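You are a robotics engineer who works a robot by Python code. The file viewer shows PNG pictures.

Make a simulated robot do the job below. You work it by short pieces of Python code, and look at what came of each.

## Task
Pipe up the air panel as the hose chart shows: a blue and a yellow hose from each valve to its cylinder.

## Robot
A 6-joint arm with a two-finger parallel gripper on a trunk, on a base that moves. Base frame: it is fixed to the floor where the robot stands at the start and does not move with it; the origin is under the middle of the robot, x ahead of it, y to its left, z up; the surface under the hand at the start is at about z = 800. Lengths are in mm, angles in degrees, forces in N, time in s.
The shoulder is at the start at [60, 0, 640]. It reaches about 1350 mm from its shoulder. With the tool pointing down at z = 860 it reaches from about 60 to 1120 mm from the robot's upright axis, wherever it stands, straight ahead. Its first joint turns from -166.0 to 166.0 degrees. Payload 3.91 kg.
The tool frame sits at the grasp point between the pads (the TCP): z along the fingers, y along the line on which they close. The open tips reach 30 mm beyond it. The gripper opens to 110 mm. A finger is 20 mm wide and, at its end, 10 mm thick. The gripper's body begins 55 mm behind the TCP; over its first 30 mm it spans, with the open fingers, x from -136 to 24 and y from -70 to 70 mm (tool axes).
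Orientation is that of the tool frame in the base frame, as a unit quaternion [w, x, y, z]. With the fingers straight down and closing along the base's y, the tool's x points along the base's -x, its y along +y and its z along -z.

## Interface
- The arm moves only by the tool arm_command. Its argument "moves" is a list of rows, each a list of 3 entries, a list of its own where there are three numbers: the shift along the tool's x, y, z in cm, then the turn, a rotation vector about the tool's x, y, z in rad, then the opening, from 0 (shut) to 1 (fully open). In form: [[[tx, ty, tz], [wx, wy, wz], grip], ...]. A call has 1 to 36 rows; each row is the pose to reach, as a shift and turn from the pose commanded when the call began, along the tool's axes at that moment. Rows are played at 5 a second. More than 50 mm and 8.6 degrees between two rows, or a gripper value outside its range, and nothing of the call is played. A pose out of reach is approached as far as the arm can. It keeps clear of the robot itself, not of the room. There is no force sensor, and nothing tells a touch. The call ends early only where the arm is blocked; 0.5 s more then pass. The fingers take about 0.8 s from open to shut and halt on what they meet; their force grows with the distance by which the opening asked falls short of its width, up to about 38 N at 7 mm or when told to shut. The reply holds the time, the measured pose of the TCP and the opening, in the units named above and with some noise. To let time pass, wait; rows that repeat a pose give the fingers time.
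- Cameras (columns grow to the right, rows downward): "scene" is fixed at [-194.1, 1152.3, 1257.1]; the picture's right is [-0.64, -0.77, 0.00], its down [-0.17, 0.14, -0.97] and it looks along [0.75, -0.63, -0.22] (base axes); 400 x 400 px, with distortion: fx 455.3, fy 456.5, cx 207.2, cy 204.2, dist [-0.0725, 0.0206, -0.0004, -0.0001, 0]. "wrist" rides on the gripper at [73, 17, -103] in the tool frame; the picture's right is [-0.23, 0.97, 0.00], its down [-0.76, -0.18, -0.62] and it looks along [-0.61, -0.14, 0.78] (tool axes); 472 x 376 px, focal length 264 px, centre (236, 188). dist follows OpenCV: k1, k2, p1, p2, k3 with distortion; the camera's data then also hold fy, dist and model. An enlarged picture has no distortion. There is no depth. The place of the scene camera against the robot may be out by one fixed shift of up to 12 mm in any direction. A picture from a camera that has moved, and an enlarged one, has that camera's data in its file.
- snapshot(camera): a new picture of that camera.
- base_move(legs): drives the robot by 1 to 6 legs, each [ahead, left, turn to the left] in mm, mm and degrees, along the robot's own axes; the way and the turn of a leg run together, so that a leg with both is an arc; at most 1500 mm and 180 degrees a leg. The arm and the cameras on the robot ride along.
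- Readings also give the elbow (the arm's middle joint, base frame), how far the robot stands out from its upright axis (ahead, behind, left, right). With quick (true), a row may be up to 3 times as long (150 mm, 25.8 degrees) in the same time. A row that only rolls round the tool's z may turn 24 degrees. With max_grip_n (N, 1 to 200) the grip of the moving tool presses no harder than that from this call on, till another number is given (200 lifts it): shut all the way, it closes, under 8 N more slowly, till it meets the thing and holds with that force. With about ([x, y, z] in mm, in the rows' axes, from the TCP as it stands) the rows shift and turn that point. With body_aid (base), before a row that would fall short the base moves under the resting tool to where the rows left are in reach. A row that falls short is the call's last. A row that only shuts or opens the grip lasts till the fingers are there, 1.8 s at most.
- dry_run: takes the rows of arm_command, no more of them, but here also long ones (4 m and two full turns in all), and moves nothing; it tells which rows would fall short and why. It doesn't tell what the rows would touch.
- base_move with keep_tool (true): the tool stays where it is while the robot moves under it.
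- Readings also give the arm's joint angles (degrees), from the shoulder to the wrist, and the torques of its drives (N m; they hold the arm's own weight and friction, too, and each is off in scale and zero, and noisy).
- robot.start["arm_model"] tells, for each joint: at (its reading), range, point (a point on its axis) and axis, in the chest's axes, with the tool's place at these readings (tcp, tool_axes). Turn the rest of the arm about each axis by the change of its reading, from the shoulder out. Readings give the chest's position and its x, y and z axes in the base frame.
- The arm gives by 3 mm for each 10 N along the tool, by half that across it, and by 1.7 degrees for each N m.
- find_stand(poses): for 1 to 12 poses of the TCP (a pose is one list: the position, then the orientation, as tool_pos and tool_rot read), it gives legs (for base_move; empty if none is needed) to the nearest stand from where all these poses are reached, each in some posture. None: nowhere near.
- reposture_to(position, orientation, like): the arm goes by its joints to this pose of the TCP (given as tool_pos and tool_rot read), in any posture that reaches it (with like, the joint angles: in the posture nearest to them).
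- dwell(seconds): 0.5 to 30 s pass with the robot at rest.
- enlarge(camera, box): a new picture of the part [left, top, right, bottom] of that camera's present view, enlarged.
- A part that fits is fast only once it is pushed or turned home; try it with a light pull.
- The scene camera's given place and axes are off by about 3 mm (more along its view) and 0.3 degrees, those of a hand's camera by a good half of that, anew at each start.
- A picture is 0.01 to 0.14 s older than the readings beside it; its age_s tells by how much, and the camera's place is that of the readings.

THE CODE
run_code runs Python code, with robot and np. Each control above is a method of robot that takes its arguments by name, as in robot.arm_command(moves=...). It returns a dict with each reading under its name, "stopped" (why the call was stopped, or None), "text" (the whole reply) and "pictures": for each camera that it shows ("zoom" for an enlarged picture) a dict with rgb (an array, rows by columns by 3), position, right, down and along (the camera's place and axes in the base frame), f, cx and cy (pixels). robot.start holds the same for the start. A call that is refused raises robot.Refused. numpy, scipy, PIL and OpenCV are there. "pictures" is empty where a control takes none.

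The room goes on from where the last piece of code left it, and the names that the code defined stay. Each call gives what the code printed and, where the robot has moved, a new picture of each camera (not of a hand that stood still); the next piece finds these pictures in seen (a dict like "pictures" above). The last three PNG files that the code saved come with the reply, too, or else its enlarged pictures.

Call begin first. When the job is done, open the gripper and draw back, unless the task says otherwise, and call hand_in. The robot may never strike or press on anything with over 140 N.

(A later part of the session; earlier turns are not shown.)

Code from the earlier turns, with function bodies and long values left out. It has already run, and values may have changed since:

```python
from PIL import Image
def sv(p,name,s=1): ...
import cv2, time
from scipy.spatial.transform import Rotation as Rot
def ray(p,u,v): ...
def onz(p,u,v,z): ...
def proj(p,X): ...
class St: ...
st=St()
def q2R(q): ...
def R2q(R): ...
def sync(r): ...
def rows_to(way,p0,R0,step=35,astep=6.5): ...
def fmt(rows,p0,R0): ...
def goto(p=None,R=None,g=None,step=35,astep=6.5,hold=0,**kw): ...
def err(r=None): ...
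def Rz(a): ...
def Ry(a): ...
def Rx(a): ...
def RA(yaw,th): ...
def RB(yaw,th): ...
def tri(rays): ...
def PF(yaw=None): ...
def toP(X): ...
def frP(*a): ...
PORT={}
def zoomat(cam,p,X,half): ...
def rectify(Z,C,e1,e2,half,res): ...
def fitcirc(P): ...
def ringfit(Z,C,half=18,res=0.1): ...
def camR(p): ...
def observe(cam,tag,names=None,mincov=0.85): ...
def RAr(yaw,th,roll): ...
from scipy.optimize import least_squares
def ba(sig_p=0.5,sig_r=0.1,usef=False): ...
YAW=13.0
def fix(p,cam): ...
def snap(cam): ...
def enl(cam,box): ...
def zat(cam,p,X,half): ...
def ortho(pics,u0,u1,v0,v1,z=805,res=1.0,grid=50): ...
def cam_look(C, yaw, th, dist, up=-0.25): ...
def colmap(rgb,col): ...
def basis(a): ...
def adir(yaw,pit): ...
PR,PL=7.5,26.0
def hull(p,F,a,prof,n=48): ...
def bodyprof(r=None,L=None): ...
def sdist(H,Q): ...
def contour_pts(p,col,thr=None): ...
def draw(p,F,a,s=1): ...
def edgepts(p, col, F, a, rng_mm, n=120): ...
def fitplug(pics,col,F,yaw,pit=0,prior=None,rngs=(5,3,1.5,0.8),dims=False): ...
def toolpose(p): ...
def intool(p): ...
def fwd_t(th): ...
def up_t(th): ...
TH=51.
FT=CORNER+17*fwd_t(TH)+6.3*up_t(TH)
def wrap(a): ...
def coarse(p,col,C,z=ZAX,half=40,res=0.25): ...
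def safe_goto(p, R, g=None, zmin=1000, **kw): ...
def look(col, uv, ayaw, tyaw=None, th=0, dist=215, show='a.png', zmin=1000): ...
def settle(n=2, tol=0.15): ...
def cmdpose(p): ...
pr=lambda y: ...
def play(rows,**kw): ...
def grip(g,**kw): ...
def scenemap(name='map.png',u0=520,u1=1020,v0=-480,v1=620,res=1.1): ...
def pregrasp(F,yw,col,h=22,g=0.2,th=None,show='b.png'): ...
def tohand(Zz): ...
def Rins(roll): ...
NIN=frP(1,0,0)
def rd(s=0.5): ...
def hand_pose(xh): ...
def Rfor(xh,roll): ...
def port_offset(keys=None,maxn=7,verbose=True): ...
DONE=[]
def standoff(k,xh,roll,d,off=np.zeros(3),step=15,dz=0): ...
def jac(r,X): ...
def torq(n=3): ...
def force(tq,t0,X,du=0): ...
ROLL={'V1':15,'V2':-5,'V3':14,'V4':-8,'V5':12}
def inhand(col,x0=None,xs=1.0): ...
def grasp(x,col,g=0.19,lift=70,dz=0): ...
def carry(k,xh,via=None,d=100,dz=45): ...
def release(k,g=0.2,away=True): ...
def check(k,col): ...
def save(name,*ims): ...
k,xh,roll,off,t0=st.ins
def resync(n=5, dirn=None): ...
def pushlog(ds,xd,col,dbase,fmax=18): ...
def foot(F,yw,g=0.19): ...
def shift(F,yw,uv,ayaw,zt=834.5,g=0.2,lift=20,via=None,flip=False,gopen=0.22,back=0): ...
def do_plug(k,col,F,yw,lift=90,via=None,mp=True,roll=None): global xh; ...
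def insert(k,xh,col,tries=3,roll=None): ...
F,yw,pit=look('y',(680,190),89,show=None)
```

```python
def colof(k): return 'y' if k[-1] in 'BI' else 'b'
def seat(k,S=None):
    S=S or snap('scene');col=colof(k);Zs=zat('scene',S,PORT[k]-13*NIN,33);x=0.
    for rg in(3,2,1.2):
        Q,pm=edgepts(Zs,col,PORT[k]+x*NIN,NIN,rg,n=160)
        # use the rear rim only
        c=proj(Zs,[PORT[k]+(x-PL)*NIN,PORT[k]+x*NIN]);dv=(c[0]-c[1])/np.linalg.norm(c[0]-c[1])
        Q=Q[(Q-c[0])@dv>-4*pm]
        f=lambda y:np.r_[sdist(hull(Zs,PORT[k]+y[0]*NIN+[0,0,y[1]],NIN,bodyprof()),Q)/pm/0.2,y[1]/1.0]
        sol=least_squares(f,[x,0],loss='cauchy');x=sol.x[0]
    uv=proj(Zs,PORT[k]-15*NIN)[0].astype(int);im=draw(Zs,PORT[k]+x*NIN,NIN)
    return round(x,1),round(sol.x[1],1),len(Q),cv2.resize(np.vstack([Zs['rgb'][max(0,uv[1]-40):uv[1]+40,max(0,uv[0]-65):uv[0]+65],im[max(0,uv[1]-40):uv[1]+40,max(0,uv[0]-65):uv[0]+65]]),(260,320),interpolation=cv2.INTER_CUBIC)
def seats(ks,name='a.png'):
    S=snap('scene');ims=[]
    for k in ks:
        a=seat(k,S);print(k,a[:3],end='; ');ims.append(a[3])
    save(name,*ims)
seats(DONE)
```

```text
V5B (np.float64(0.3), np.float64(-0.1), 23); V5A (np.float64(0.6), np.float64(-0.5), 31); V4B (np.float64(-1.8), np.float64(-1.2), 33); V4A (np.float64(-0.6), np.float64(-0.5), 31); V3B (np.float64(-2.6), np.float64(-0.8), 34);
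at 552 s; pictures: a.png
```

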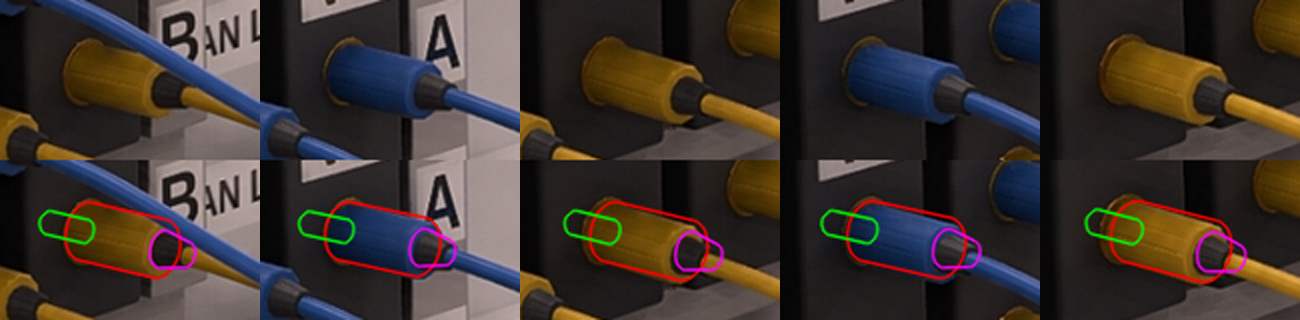

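```python
def seats(ks,name='a.png'):
    S=snap('scene');rows=[]
    for k in ks:
        Zs=zat('scene',S,PORT[k]-13*NIN,33)
        im,s=rectify(Zs,PORT[k]-15*NIN,-NIN,np.array([0,0,-1.]),30,0.1);im=im[190:410].copy()
        im=np.clip(im.astype(float)*1.6,0,255).astype(np.uint8)
        for xx in(0,26,34): cv2.line(im,(int((xx-15+30)/0.1),0),(int((xx-15+30)/0.1),219),(255,0,0),1)
        cv2.putText(im,k,(3,20),0,0.7,(255,255,255),2);rows.append(im)
    if len(rows)%2: rows.append(0*rows[0])
    Image.fromarray(np.vstack([np.hstack(rows[i:i+2]) for i in range(0,len(rows),2)])).save(name)
seats(DONE)
```

```text
at 552 s; pictures: a.png
```

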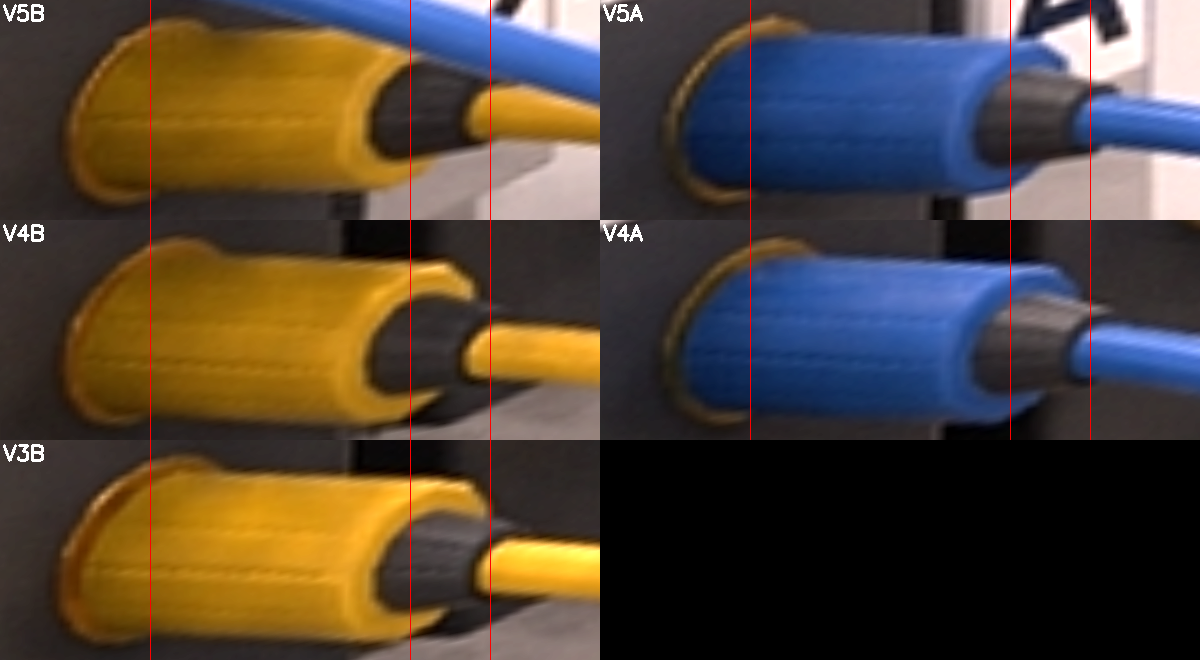

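```python
def press(k,xd,roll,off,t0,db,ds,flim=18.5):
    for d in ds:
        standoff(k,xd,roll,d,off,step=3);f=force(torq(2),t0,PORT[k],db-d);o=port_offset(verbose=False,maxn=2)
        g=None if o is None else toP(o-off)+[d,0,0];ro=toP(err()[1])
        print(f'[d{d:.1f} F{f[0]:.0f},{f[1]:.0f},{f[2]:.0f}','' if g is None else f'g{g[0]:.1f},{g[1]:.1f},{g[2]:.1f}',('ROT',ro) if np.linalg.norm(ro)>1.3 else '',end='] ')
        if -f[0]>flim or f[0]>4: break
    return d,f,g
def repush(k,col,roll=None,d0=1.0):
    roll=ROLL.get(k[:2],0) if roll is None else roll;xd=np.r_[2,-0.8,5,0,0];st.track=True
    grip(0.2);standoff(k,xd,roll,90,dz=70,step=30);standoff(k,xd,roll,40,dz=30);rd();st.track=False
    offs=[]
    for d,dz in((35,28),(28,26),(22,24)):
        standoff(k,xd,roll,d,dz=dz);rd();o=port_offset(verbose=False,maxn=4)
        if o is not None: offs.append(o)
    off=np.mean(offs,0) if offs else np.zeros(3);print('off',toP(off),len(offs))
    standoff(k,xd,roll,8,off,dz=18,step=8);standoff(k,xd,roll,d0,off,step=5);rd()
    x3,q=inhand(col,xd,xs=2);print(x3,q);t0=torq(3);gp=grip(0);assert 12<gp<14.6
    press(k,xd,roll,off,t0,d0,d0-np.array([2,3.5,4.5,5.5,6.5,7.5,8.5]));print()
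    standoff(k,xd,roll,d0-1.5,off,step=3);release(k);DONE.pop()
repush('V3B','y');seats(['V4B','V3B'])
```

```text
off [-1.46 -0.85  0.26] 3
[ 1.94 -0.12  6.33  2.65  6.49] {'n': 109, 'inl': 0.7155963302752294, 'med': 0.15202563813387354}
[d-1.0 F-6,-1,2 g0.9,-0.5,-0.0 ] [d-2.5 F-10,-0,2 g0.4,-0.5,-0.1 ] [d-3.5 F-12,-1,2 g-0.2,-0.6,-0.1 ] [d-4.5 F-15,-0,5 g-0.1,-0.5,-0.1 ] [d-5.5 F-16,1,5 g-0.1,-0.5,-0.1 ] [d-6.5 F-20,1,5 g-0.1,-0.5,-0.1 ]
at 579 s; pictures: scene, wrist, a.png
```

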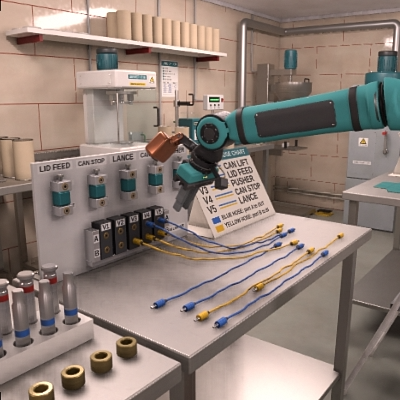

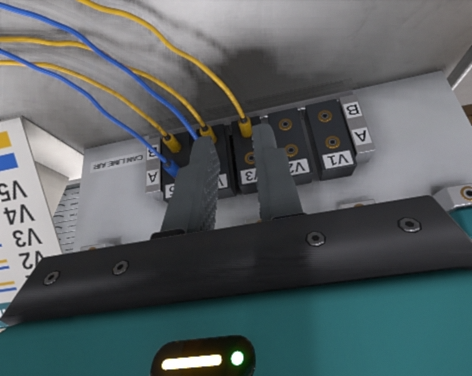

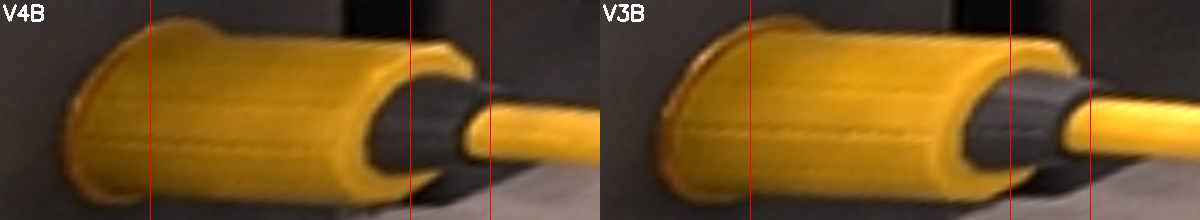

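```python
def insert(k,xh,col,tries=3,roll=None):
    roll=ROLL.get(k[:2],0) if roll is None else roll;st.track=True
    standoff(k,xh,roll,60,dz=24);rd();st.track=False
    e,er=err()
    if np.linalg.norm(er)>0.5 or np.linalg.norm(e)>3.5: print('resync',resync(3));standoff(k,xh,roll,60,dz=24);rd()
    x2,q=inhand(col,xh);print('in hand',x2,q['n'],round(q['inl'],2),st.last['finger_gap'],st.last['joint angles']);him=st.him
    if q['inl']>0.7 and q['n']>55: xh=x2
    offs=[];off=np.zeros(3)
    for d,dz in((48,26),(38,26),(30,24),(24,24),(26,0),(21,0)):
        standoff(k,xh,roll,d,off,dz=dz);rd();o=port_offset(verbose=False,maxn=4)
        if o is not None: offs.append(o);off=np.mean(offs,0)
    print('offs',np.array([toP(o) for o in offs]).round(1).tolist())
    assert len(offs)>=2 and np.linalg.norm(off)<6
    for tr in range(tries):
        standoff(k,xh,roll,19,off);t0=torq(4)
        d,f,g=press(k,xh,roll,off,t0,19,(12.5,10,7.5),6)
        if -f[0]<=6:
            d,f,g=press(k,xh,roll,off,t0,19,(5,),9)
            if -f[0]<=9: break
        print('blocked, backing off')
    else:
        standoff(k,xh,roll,30,off);raise RuntimeError('jam')
    grip(0.19);xd=np.r_[2,-0.8,5,0,0];standoff(k,xd,roll,6,off,step=4);rd()
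    x3,q=inhand(col,xd,xs=2);print('\n  loose',x3,q['n'],round(q['inl'],2));st.him=np.hstack([him,st.him]);st.ins=(k,xd,roll,off,t0)
    assert q['inl']>0.5 and q['n']>50 and abs(x3[2]-5)<3.5 and abs(x3[1]+0.8)<2.5
    t0=torq(3);gp=grip(0);assert 12<gp<14.6
    dmax,f,g=press(k,xd,roll,off,t0,6,(2,-1,-3,-4.5,-5.5,-6.5,-7.5,-8.5,-9.5))
    d,f,g=press(k,xd,roll,off,t0,6,(dmax+5,));dn=float(np.clip(d-f[0]/3.0,-5,3))
    d,f,g=press(k,xd,roll,off,t0,6,dn+np.array([1.2,2.0,2.7]));held=f[0]>4
    press(k,xd,roll,off,t0,6,(dmax+1.5,dmax+0.5,dmax-0.3),17);print()
    standoff(k,xd,roll,dn-1,off,step=3);st.ins=(k,xd,roll,off,t0)
    return held
F,yw,pit=look('b',(718,476),88,show=None)
save('b.png',st.lookim,foot(F,yw))
do_plug('V3A','b',F,yw,lift=130)
```

```text
look [717.36 491.58 809.06] yaw 88.7 pit -0.5 {'n': 104, 'inl': 0.9903846153846154, 'med': 0.12738358671493183} area 401
pre [718.32 492.03 810.82] d [ 0.47 -0.94  1.76] 0.2 -0.1 {'n': 110, 'inl': 0.990909090909091, 'med': 0.07966398792683918} [-8.6, 4.1, 0.0, 117.7, 58.8, 63.6, -111.3]
down F [ 0.09 -0.27  0.12] plug [ 1.17 -0.43 -0.3  -0.17  0.21] {'n': 89, 'inl': 0.9775280898876404, 'med': 0.0799260926118749}
gap 13.2 13.2 held [ 0.98 -1.21 -0.13 -0.56 -0.09] {'n': 79, 'inl': 0.7341772151898734, 'med': 0.131738615522531}
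in hand [ 0.99 -0.93 -0.28  0.78  0.25] 88 0.85 13.1 [-10.7, 2.8, 0.0, 109.2, -44.6, 23.6, 37.5]
offs [[-0.1, 0.4, 1.7], [0.3, 0.2, 1.0], [-0.5, -0.6, 1.7], [-0.0, -0.5, 2.3], [-1.1, -0.3, 1.5], [-0.5, -0.4, 1.8]]
[d12.5 F0,0,-0 g12.3,-0.7,0.4 ] [d10.0 F-1,-0,0 g10.7,-0.3,0.8 ] [d7.5 F-2,-1,0 g7.9,0.6,0.0 ] [d5.0 F-2,-2,1 g6.1,0.6,0.2 ] 
  loose [ 1.86 -0.76  3.63  0.27  5.41] 95 0.93
[d2.0 F-5,1,1 g4.6,-0.1,-0.4 ] [d-1.0 F-10,0,1 g3.1,-0.2,-0.5 ] [d-3.0 F-13,0,1 g2.2,-0.2,-0.6 ] [d-4.5 F-10,-1,-1 g-0.4,-0.2,-0.7 ] [d-5.5 F-11,-0,2 g-0.8,-0.3,-0.7 ] [d-6.5 F-13,0,1 g-1.4,-0.3,-0.8 ] [d-7.5 F-14,0,1 g-1.4,-0.3,-0.8 ] [d-8.5 F-19,1,1 g-1.3,-0.3,-0.9 ] [d-3.5 F-6,1,2 g-1.6,-0.3,-0.8 ] [d-0.3 F4,1,2 g-1.4,-0.3,-0.8 ] [d0.5 F7,-1,2 g-1.6,-0.3,-0.7 ] [d-7.0 F-14,1,2 g-1.4,-0.3,-0.9 ] [d-8.0 F-18,1,2 g-1.4,-0.3,-0.9 ] 
held True
at 652 s; pictures: scene, wrist, b.png, a.png, map.png
```

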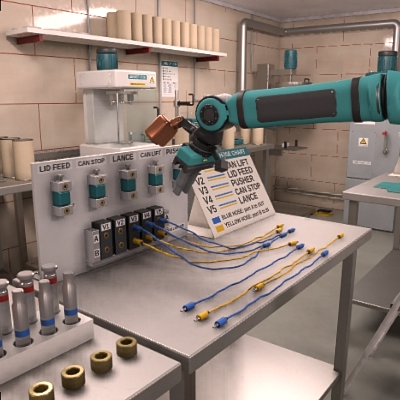

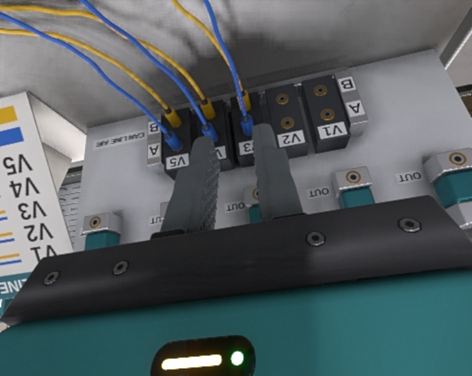

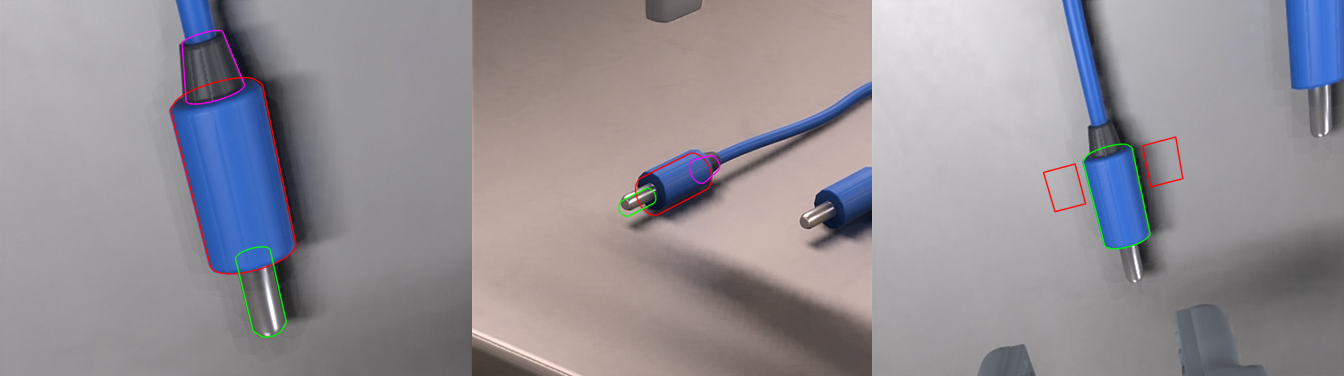

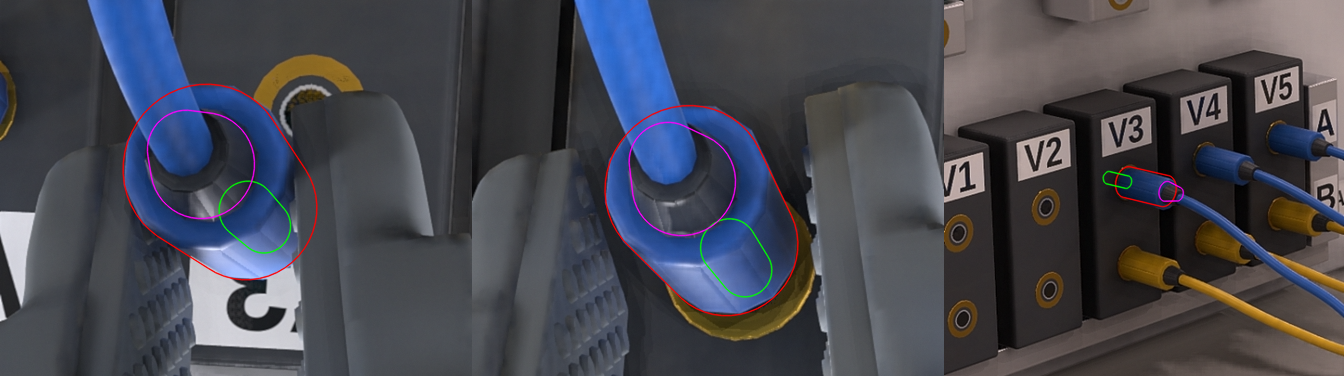

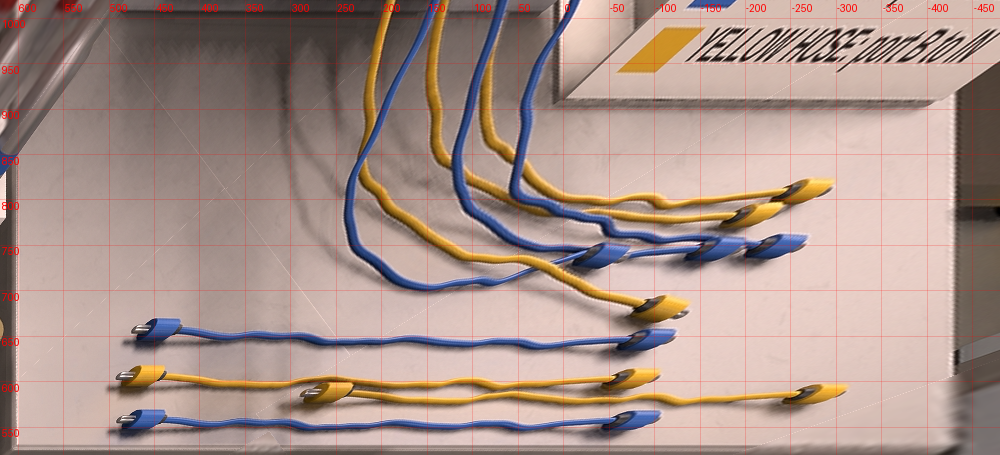

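```python
F,yw,pit=look('y',(605,463),88,show=None)
save('b.png',foot(F,yw))
do_plug('V2B','y',F,yw,lift=130)
```

```text
look [604.37 480.04 808.52] yaw 89.5 pit -0.4 {'n': 104, 'inl': 0.9038461538461539, 'med': 0.12444312549718242} area 395
pre [606.05 480.62 809.52] d [ 0.6  -1.67  1.01] -0.0 -0.4 {'n': 110, 'inl': 0.990909090909091, 'med': 0.08270449603065598} [-8.9, -6.2, 0.0, 128.8, 59.0, 63.8, -112.1]
down F [-0.03 -0.85  0.63] plug [ 1.16 -0.13 -0.2   0.05  0.32] {'n': 96, 'inl': 0.9791666666666666, 'med': 0.07817220512712554}
gap 13.2 13.2 held [ 1.07 -1.07  1.27 -1.1   1.84] {'n': 73, 'inl': 0.8493150684931506, 'med': 0.10347943048711969}
in hand [ 0.99 -0.87  1.22 -0.22  2.34] 86 0.78 13.1 [-10.9, 4.3, 0.0, 110.8, -14.6, 15.8, 24.0]
offs [[0.0, -1.9, 0.3], [-0.3, -2.1, -0.1], [0.2, -2.0, -0.3], [-0.1, -2.3, -0.3], [1.3, -1.6, 0.6], [0.8, -1.1, 0.7]]
[d12.5 F-0,-0,1 g12.5,0.1,0.3 ] [d10.0 F-2,-1,-0 g10.6,0.2,-0.2 ] [d7.5 F-4,0,1 g9.2,0.3,-0.2 ] [d5.0 F-3,-0,1 g6.5,0.3,-0.2 ] 
  loose [1.82 0.62 6.89 3.53 7.54] 105 0.74
[d2.0 F-5,2,-1 g4.3,0.4,-0.0 ] [d-1.0 F-8,0,-2 g2.6,0.3,-0.0 ] [d-3.0 F-8,1,-2 g0.5,0.3,-0.1 ] [d-4.5 F-7,1,-2 g-1.5,0.3,-0.1 ] [d-5.5 F-10,1,-2 g-1.7,0.3,-0.2 ] [d-6.5 F-15,1,1 g-1.7,0.3,-0.2 ] [d-7.5 F-19,1,2 g-1.8,0.3,-0.2 ] [d-2.5 F-7,1,2 g-1.5,0.3,-0.2 ] [d0.9 F4,1,1 g-1.0,0.4,-0.2 ] [d-6.0 F-9,0,-1 g-1.7,0.3,-0.2 ] [d-7.0 F-15,1,2 g-1.8,0.2,-0.2 ] [d-7.8 F-16,-0,1 g-1.9,0.2,-0.1 ] 
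held True
at 726 s; pictures: scene, wrist, b.png, a.png, map.png
```

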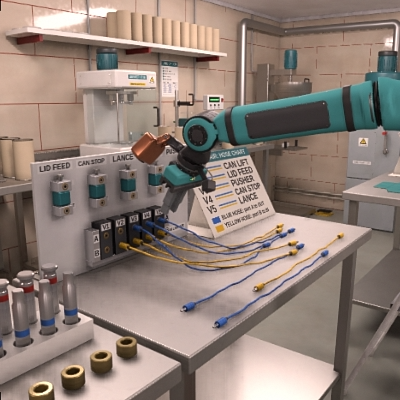

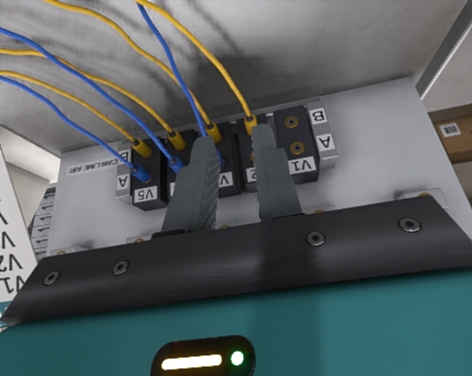

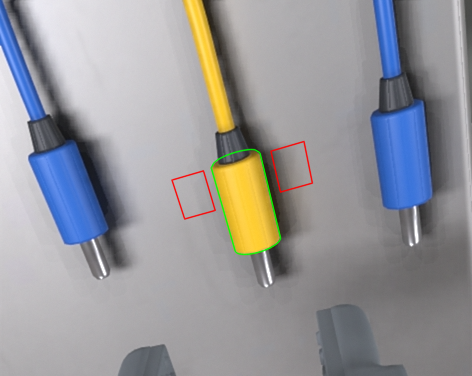

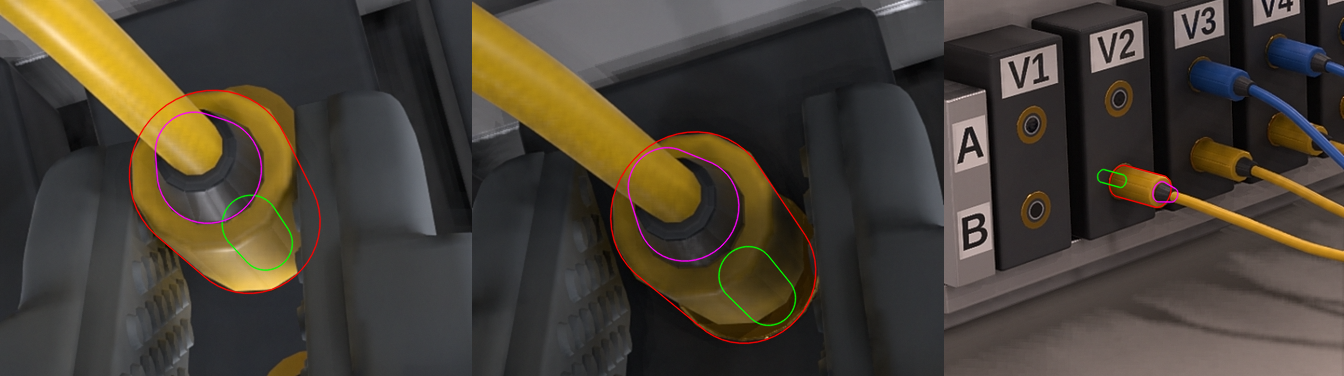

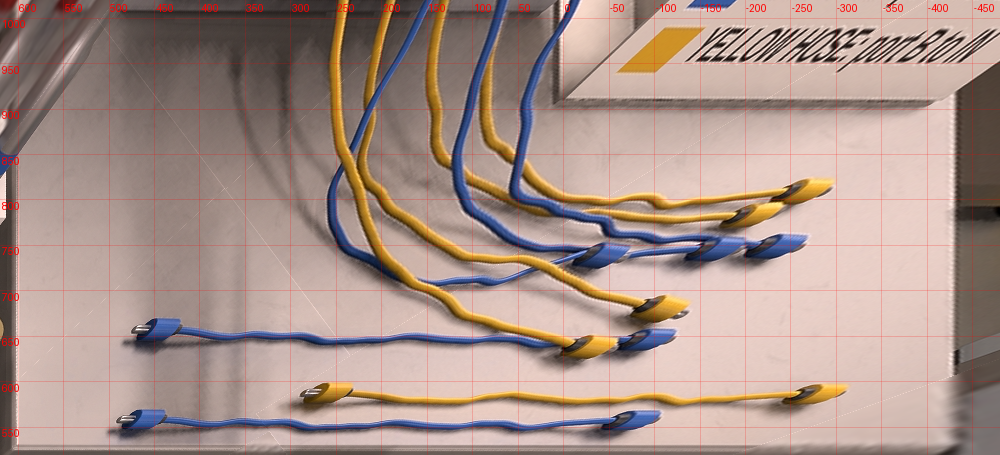

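```python
F,yw,pit=look('y',(638,-27),-95,show=None)
save('a.png',st.lookim,foot(F,yw))
```

```text
look [632.78 -41.23 809.33] yaw -97.5 pit 0.1 {'n': 104, 'inl': 0.9807692307692307, 'med': 0.12686445616910375} area 395
at 731 s; pictures: scene, wrist, a.png
```

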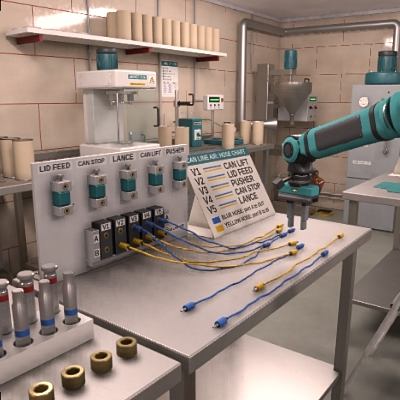

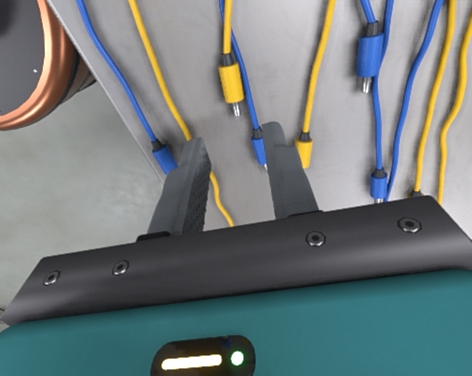

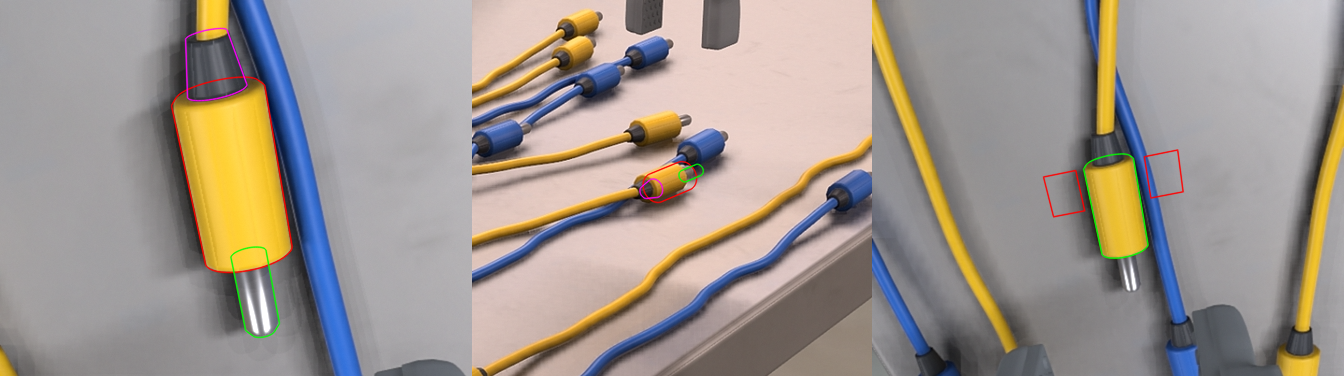

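```python
shift(F,yw,(674,-45),-98,lift=25)
F,yw,pit=look('b',(656,447),88,show=None)
save('b.png',foot(F,yw))
do_plug('V2A','b',F,yw,lift=140)
```

```text
gap 13.8
gap 13.7
large error [  69.74 -270.64   89.35] [-0.26 -0.12 95.79]
look [650.77 460.84 806.94] yaw 89.5 pit -2.6 {'n': 106, 'inl': 0.9622641509433962, 'med': 0.14387637289555452} area 407
large error [  68.18 -239.11   65.95] [-24.96 -44.21  87.79]
large error [  71.18 -240.11  140.65] [-23.92 -43.83  87.14]
numpy/_core/fromnumeric.py:3860: RuntimeWarning: Mean of empty slice.
  return _methods._mean(a, axis=axis, dtype=dtype,
numpy/_core/_methods.py:144: RuntimeWarning: invalid value encountered in scalar divide
  ret = ret.dtype.type(ret / rcount)
pre [650.77 460.84 806.94] d [0. 0. 0.] 0.0 0.0 {'n': 0, 'inl': nan, 'med': nan} [4.2, -4.4, 0.0, 103.5, 1.1, 87.0, 172.5]
down F [-0.11  0.6  -0.66] plug [ 0.99 -0.56  1.    2.9  -7.11] {'n': 32, 'inl': 0.71875, 'med': 0.08260983844348904}
gap 0.0 0.0 held [ 1.  -0.7  0.   0.   0. ] {'n': 0, 'inl': nan, 'med': nan}
Traceback (most recent call last):
  File "code51", line 4, in <module>
    do_plug('V2A','b',F,yw,lift=140)
    ~~~~~~~^^^^^^^^^^^^^^^^^^^^^^^^^
  File "code42", line 5, in do_plug
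    xh=grasp(x,col,lift=lift);assert 12<st.last['finger_gap']<14.6
                                     ^^^^^^^^^^^^^^^^^^^^^^^^^^^^^
AssertionError
at 758 s; pictures: scene, wrist, b.png
```

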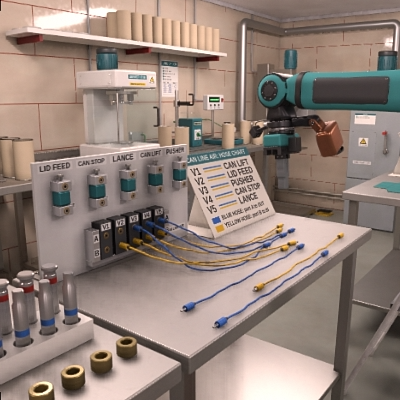

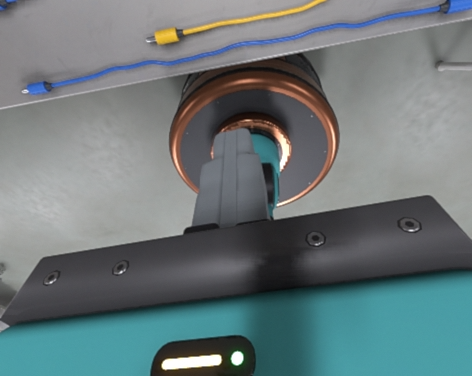

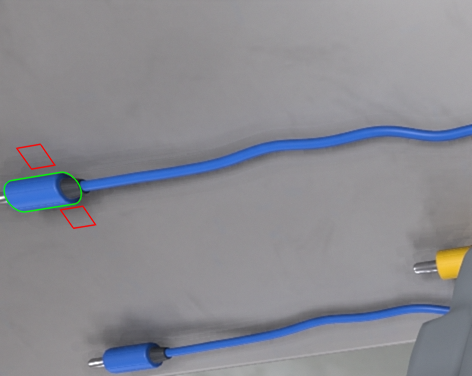

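```python
def play(rows,**kw):
    r=None
    while rows:
        ch,rows=rows[:30],rows[30:]
        r=robot.arm_command(moves=fmt(ch,st.p,st.R),**kw)
        st.last=r; st.g=ch[-1][2]; st.p,st.R=ch[-1][0].copy(),ch[-1][1].copy()
        e,er=err(r)
        if r['stopped'] or np.linalg.norm(e)>12 or np.linalg.norm(er)>4:
            print('SHORT',r['stopped'],e,er,r['text']); sync(r); st.track=True; raise RuntimeError('fell short')
    if st.track and r is not None:
        st.p=st.p+0.25*e; st.R=Rot.from_rotvec(np.radians(0.15*er)).as_matrix()@st.R
    return r
def tyaw_of(R):
    y=R[:,1];return wrap(np.degrees(np.arctan2(-y[0],y[1]))-YAW)
def safe_goto(p,R,g=None,zmin=1000,**kw):
    p=np.array(p,float);g=st.g if g is None else g;way=[]
    if np.linalg.norm((p-st.p)[:2])>60 or Rot.from_matrix(st.R.T@R).magnitude()>0.5:
        a=np.r_[st.p[:2],max(zmin,st.p[2])];b=np.r_[p[:2],max(zmin,p[2])];way=[(a,st.R,g)]
        y0,y1=tyaw_of(st.R),tyaw_of(R)
        if abs(y1-y0)>120: way.append(((a+b)/2,RA(YAW+(y0+y1)/2,10),g))
        way.append((b,R,g))
    way.append((p,R,g))
    return play(rows_to(way,st.p,st.R,kw.get('step',40),kw.get('astep',7.5)))
r=rd();print(r['text']);sync(r);st.track=True;print(tyaw_of(st.R),toP(st.p))
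z=max(st.p[2],1050)
goto(np.r_[st.p[:2],z]);goto(R=RA(YAW-100,0));goto(R=RA(YAW,0),g=0.3);print(resync());print(st.last['joint angles'])
goto(frP(650,-150,1150));scenemap()
```

```text
t: 758.1
tool_pos: [524.8, 297.6, 1069.5]
tool_rot: [-0.015, 0.99, 0.132, -0.055]
finger_gap: 0.0
joint angles: [6.3, -12.5, 0.0, 102.4, 1.6, 96.3, 171.0]
joint torques: [0.13, -16.1, 0.01, -19.47, 0.0, 0.14, 0.08]
elbow: [2.7, 233.5, 1228.8]
robot x, y, heading: [26.4, 229.8, 12.7]
stands out: [615.0, 305.0, 305.0, 305.0]
chest position: [86.1, 243.6, 639.1]
chest axes: [[0.976, 0.2176, -0.0019], [-0.2176, 0.976, 0.0001], [0.0019, 0.0003, 1.0]]
-177.9440094812129 [ 578.29  171.92 1069.5 ]
(array([ 0.41, -0.39,  0.25]), array([-0.14,  0.24, -0.02]))
[5.5, -14.5, 0.0, 104.0, -0.2, 90.6, -5.9]
at 773 s; pictures: scene, wrist, map.png
```

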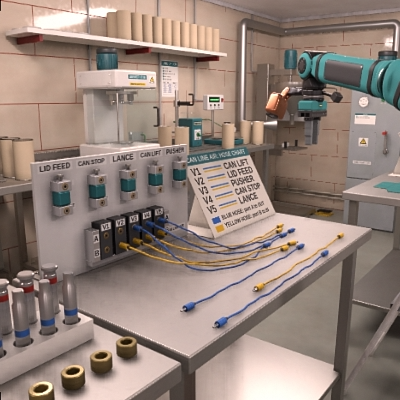

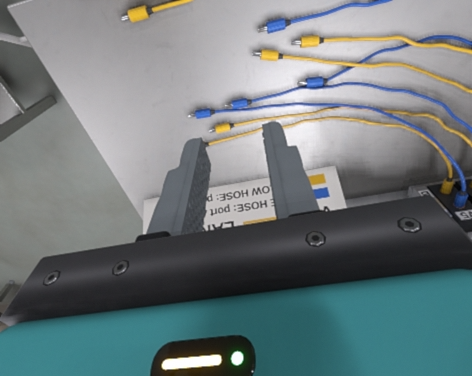

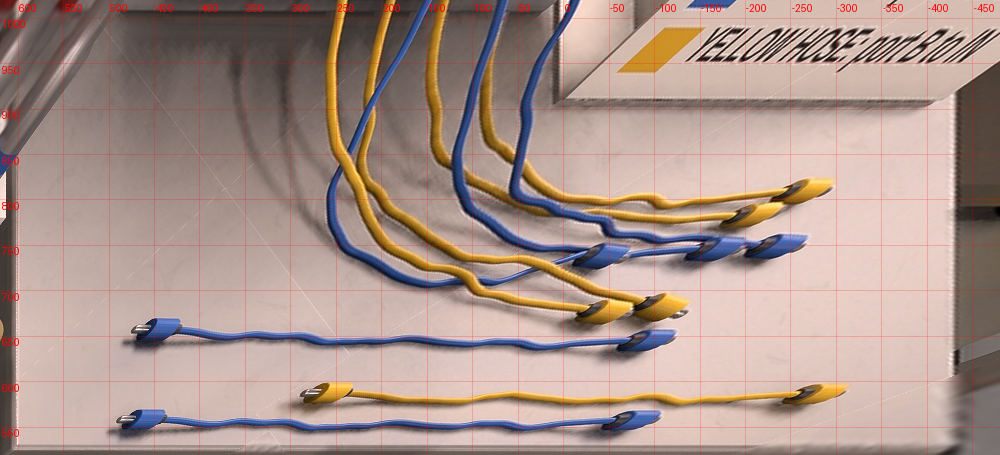

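```python
def do_plug(k,col,F,yw,lift=90,via=None,mp=True,roll=None):
    global xh
    x=pregrasp(F,yw,col,show=None);save('b.png',st.preim)
    assert np.linalg.norm(x[:3]-F)<5 and st.preq['n']>70 and st.preq['inl']>0.7
    xh=grasp(x,col,lift=lift);assert 12<st.last['finger_gap']<14.6
    carry(k,xh,via)
    held=insert(k,xh,col,roll=roll);print('held',held)
    if held: release(k)
    save('a.png',st.him,check(k,col))
    if held: seats([k],'b.png')
    if held and mp: scenemap()
def pregrasp(F,yw,col,h=22,g=0.2,th=None,show='b.png'):
    R=RA(yw,TH)
    goto(F+[0,0,110]-R@FT,R,g=g);goto(F+[0,0,h]-R@FT,R,step=25);robot.dwell(seconds=0.6)
    W=snap('wrist');Zz=cmdpose(zat('wrist',W,F-13*adir(yw,0),36));a=adir(yw,0)
    x,q=fitplug([Zz],col,F,yw,prior=lambda y:np.array([(y[:3]-F)@a/0.3,(y[3]-yw)/1.0,y[4]/1.0]))
    print('pre',toP(x[:3]),'d',Rz(yw).T@(x[:3]-F),round(x[3]-yw,1),round(x[4],1),q['n'],round(q['inl'],2),st.last['joint angles'])
    st.preim=draw(Zz,x[:3],adir(x[3],x[4]));st.preq=q
    if show: Image.fromarray(st.preim).save(show)
    return x
F,yw,pit=look('b',(656,447),88,show=None)
do_plug('V2A','b',F,yw,lift=140)
```

```text
look [654.86 463.54 808.67] yaw 88.7 pit -0.3 {'n': 104, 'inl': 0.9711538461538461, 'med': 0.12392643514387208} area 392
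pre [657.31 464.16 808.29] d [ 0.68 -2.44 -0.38] -0.0 -0.4 109 1.0 [-6.3, -2.2, 0.0, 124.6, 58.5, 64.9, -113.0]
down F [0.21 0.76 3.63] plug [ 1.15 -0.64  0.2  -0.05  0.33] {'n': 90, 'inl': 0.9555555555555556, 'med': 0.07954803578882981}
gap 13.2 13.2 held [ 0.94 -3.66  2.81 -6.07  5.99] {'n': 87, 'inl': 0.7931034482758621, 'med': 0.1478730905503828}
in hand [ 0.92 -1.17  0.47 -0.03  0.66] 89 0.89 13.2 [-9.3, 3.6, 0.0, 106.3, 4.5, 24.2, 1.5]
offs [[0.9, -3.5, 1.2], [1.3, -3.6, 1.4], [0.1, -2.8, 1.2], [0.6, -2.3, 0.6], [0.2, -2.5, 1.1], [0.0, -1.9, 0.7]]
[d12.5 F1,0,-0 g11.8,0.7,-0.3 ] [d10.0 F2,-0,-3 g9.7,0.7,-0.2 ] [d7.5 F-0,-0,-3 g8.1,0.6,-0.1 ] [d5.0 F-1,-1,-2 g5.4,0.6,-0.1 ] 
  loose [ 1.73 -0.15  3.63  2.89  3.95] 109 0.87
[d2.0 F-6,-1,-0 g4.4,0.8,-0.5 ] [d-1.0 F-10,-1,0 g2.9,0.7,-0.6 ] [d-3.0 F-9,-1,1 g0.3,0.7,-0.7 ] [d-4.5 F-12,-1,3 g-0.9,0.7,-0.8 ] [d-5.5 F-12,-1,3 g-1.3,0.7,-0.8 ] [d-6.5 F-12,-1,2 g-1.3,0.7,-0.8 ] [d-7.5 F-16,-1,3 g-1.2,0.7,-0.8 ] [d-8.5 F-20,-1,2 g-0.9,0.7,-0.9 ] [d-3.5 F-7,-0,3 g-1.5,0.6,-0.8 ] [d0.2 F2,0,2 g-1.6,0.6,-0.8 ] [d1.0 F2,-0,2 g-1.5,0.6,-0.8 ] [d1.7 F6,-0,2 g-1.7,0.6,-0.7 ] [d-7.0 F-12,-2,-0 g-1.1,0.7,-0.9 ] [d-8.0 F-19,-1,1 g-0.9,0.7,-1.0 ] 
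held True
at 849 s; pictures: scene, wrist, a.png, b.png, map.png
```

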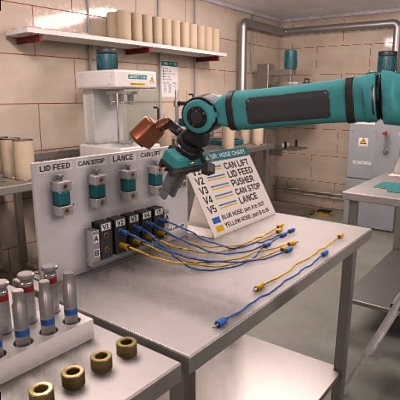

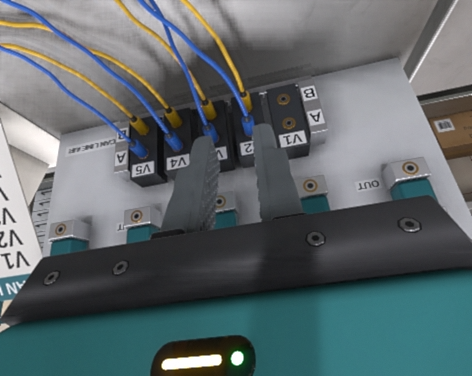

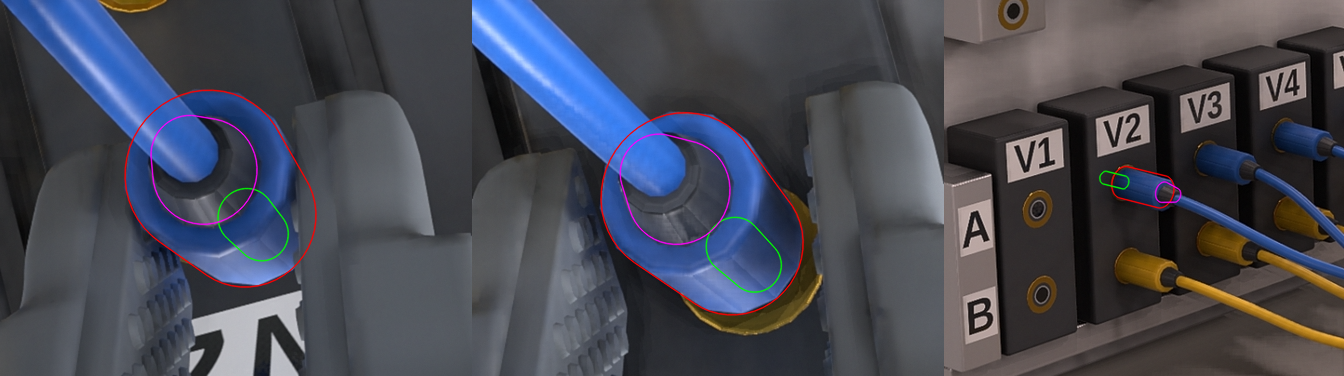

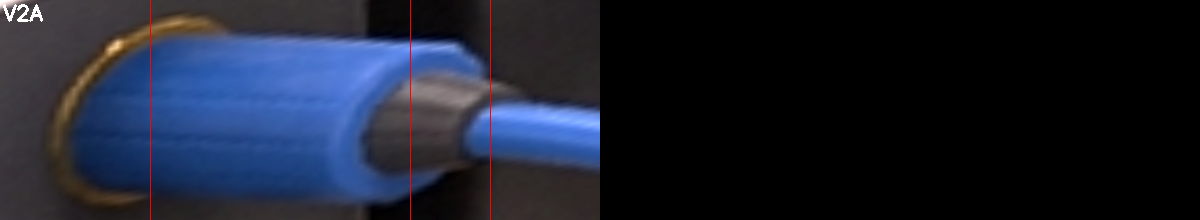

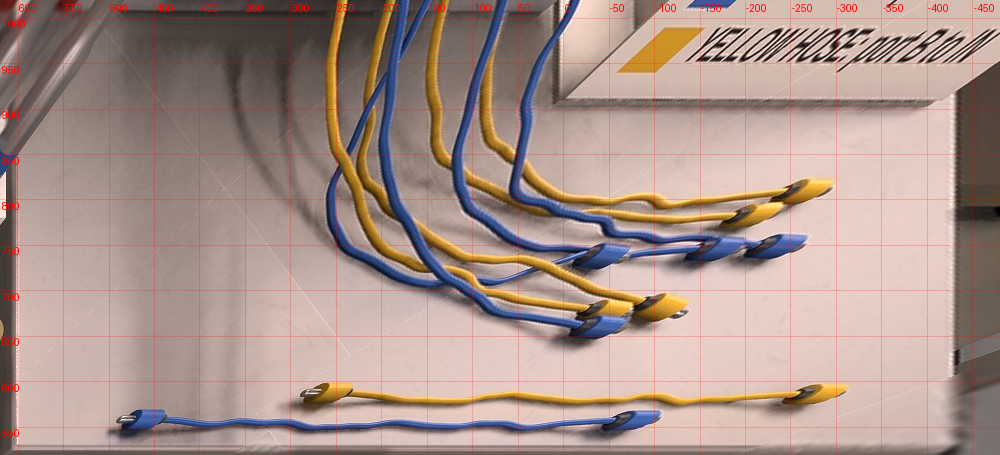

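```python
def inhand(col,x0=None,xs=1.0):
    W=snap('wrist');t,Rt=toolpose(W);Zh=tohand(intool(zat('wrist',W,t+Rt@(FT-13*fwd_t(TH)),32)))
    x0=np.array([xs,-0.9,0.3,0,0.5]) if x0 is None else x0
    shut=st.g==0
    pri=lambda y:np.array([(y[0]-xs)/0.15,y[3]/(0.25 if shut else 0.5),(y[4]-0.7)/1.5,(y[1]+0.9)/(0.15 if shut else 5)])
    x,q=fitplug([Zh],col,x0[:3],x0[3],x0[4],prior=pri,rngs=(2.5,1.6,1.0,0.7))
    st.him=draw(Zh,x[:3],adir(x[3],x[4]));st.Zh=Zh
    return x[:5],q
F,yw,pit=look('y',(587,260),88,show=None)
do_plug('V1B','y',F,yw,lift=120,via=[(620,440,940,70)])
```

```text
look [586.34 276.92 807.94] yaw 90.5 pit 0.5 {'n': 104, 'inl': 0.7403846153846154, 'med': 0.1309624121919063} area 392
pre [587.18 277.14 808.87] d [ 0.21 -0.84  0.94] -0.6 -0.0 109 0.99 [16.2, -6.3, 0.0, 128.9, 48.9, 81.5, -125.6]
down F [ 1.   -0.31  2.95] plug [ 1.12 -0.29  0.23  0.06  0.43] {'n': 93, 'inl': 0.978494623655914, 'med': 0.07556163163271763}
gap 13.0 13.0 held [ 1.   -0.98  0.48  0.1   0.74] {'n': 78, 'inl': 0.9102564102564102, 'med': 0.09722545076908685}
in hand [ 0.84 -0.97  0.4   0.31  1.24] 82 0.9 13.0 [-20.5, 6.8, 0.0, 108.6, -57.6, 29.9, 55.7]
offs [[-0.5, -1.7, 0.7], [-0.7, -1.8, 0.5], [-0.3, -2.0, 0.3]]
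[d12.5 F0,0,-0  ] [d10.0 F0,-0,-0  ] [d7.5 F-1,-0,-1  ] [d5.0 F-4,0,-0  ] 
  loose [1.94 0.46 6.27 0.61 5.1 ] 78 0.62
[d2.0 F-4,0,-0  ] [d-1.0 F-10,1,2  ] [d-3.0 F-12,1,2  ] [d-4.5 F-15,1,2  ] [d-5.5 F-16,2,3  ] [d-6.5 F-12,-0,2  ] [d-7.5 F-12,-0,2  ] [d-8.5 F-13,-0,2  ] [d-9.5 F-17,1,4  ] [d-4.5 F-4,1,5  ] [d-2.0 F5,-0,5  ] [d-8.0 F-11,2,3  ] [d-9.0 F-14,0,2  ] [d-9.8 F-15,-0,1  ] 
held True
at 924 s; pictures: scene, wrist, a.png, b.png, map.png
```

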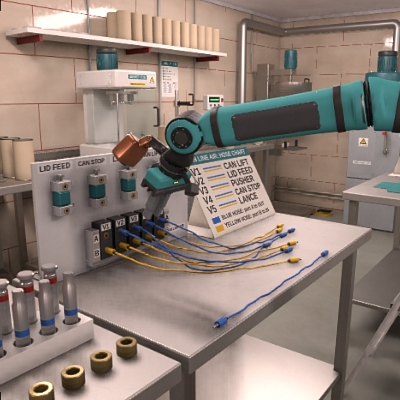

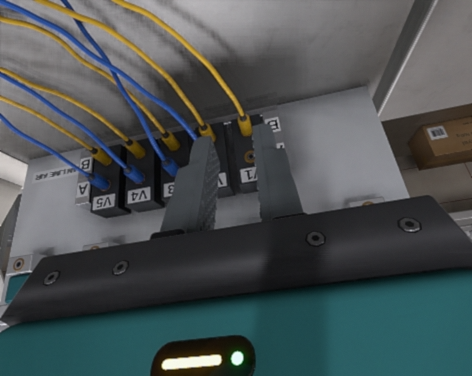

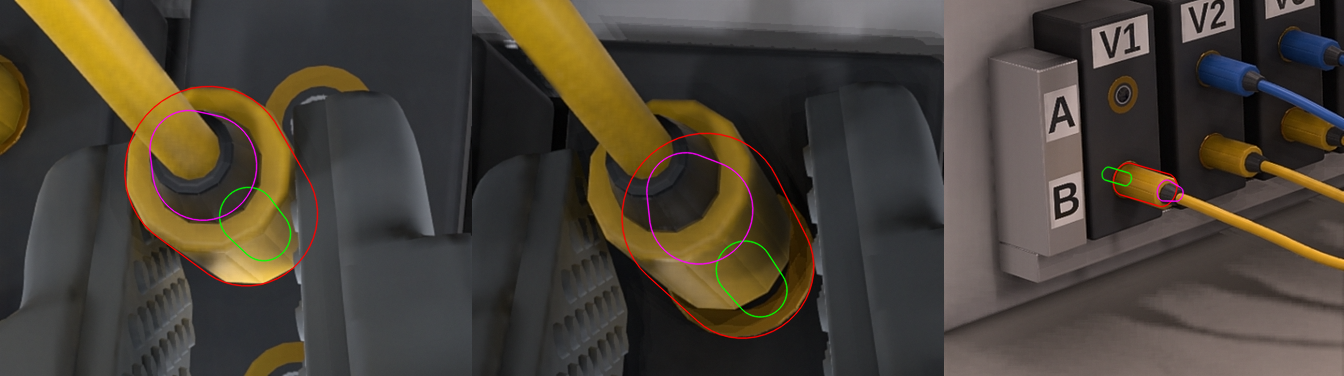

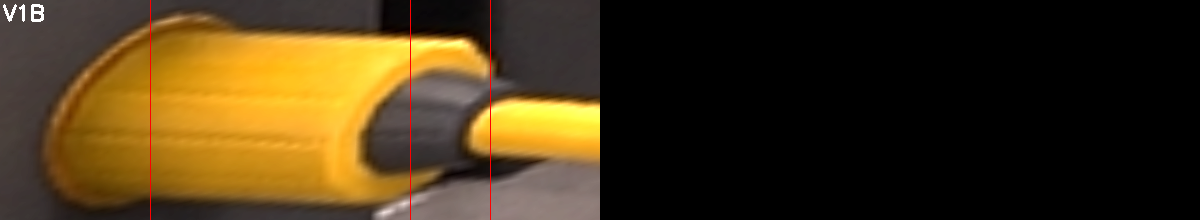

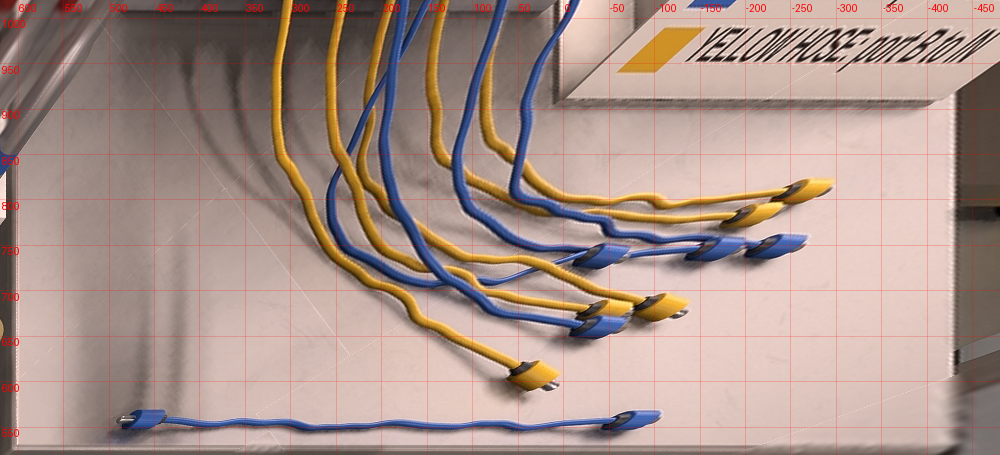

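```python
F,yw,pit=look('b',(557,462),88,show=None)
do_plug('V1A','b',F,yw,lift=140)
```

```text
look [556.4  480.79 809.04] yaw 89.7 pit 0.0 {'n': 104, 'inl': 0.9903846153846154, 'med': 0.14259288070087667} area 399
pre [559.97 480.91 809.37] d [ 0.13 -3.57  0.33] 0.1 -0.0 109 0.99 [-10.0, -11.1, 0.0, 133.3, 59.3, 63.4, -111.6]
down F [-0.29  0.2   0.85] plug [ 1.19  1.04  0.18 -0.17  0.07] {'n': 92, 'inl': 0.9891304347826086, 'med': 0.09187155400098843}
gap 13.5 13.4 held [ 0.94 -0.96  0.55  0.05  0.39] {'n': 78, 'inl': 0.8846153846153846, 'med': 0.09414938623484155}
in hand [ 0.92 -1.15  0.16  0.1   0.35] 86 0.85 13.4 [-20.4, 5.6, 0.0, 105.8, -52.2, 32.0, 49.5]
offs [[-0.7, -0.6, 0.9], [-0.9, -1.1, 1.2], [-0.7, -0.5, 0.9], [-1.1, -1.3, 1.4]]
[d12.5 F-1,0,0  ] [d10.0 F-1,0,-1  ] [d7.5 F-1,-1,-3  ] [d5.0 F-2,-1,-2  ] 
  loose [ 1.86 -1.55  2.56  0.82  5.92] 108 0.94
[d2.0 F-7,-1,-2  ] [d-1.0 F-10,-2,-4  ] [d-3.0 F-9,-2,-3  ] [d-4.5 F-10,-1,-2  ] [d-5.5 F-12,-2,-2  ] [d-6.5 F-13,-2,-2  ] [d-7.5 F-17,-0,-2  ] [d-8.5 F-19,-2,-1  ] [d-3.5 F-8,-2,-0  ] [d0.2 F5,-0,0  ] [d-7.0 F-13,-1,-1  ] [d-8.0 F-18,-1,-1  ] 
held True
at 999 s; pictures: scene, wrist, a.png, b.png, map.png
```

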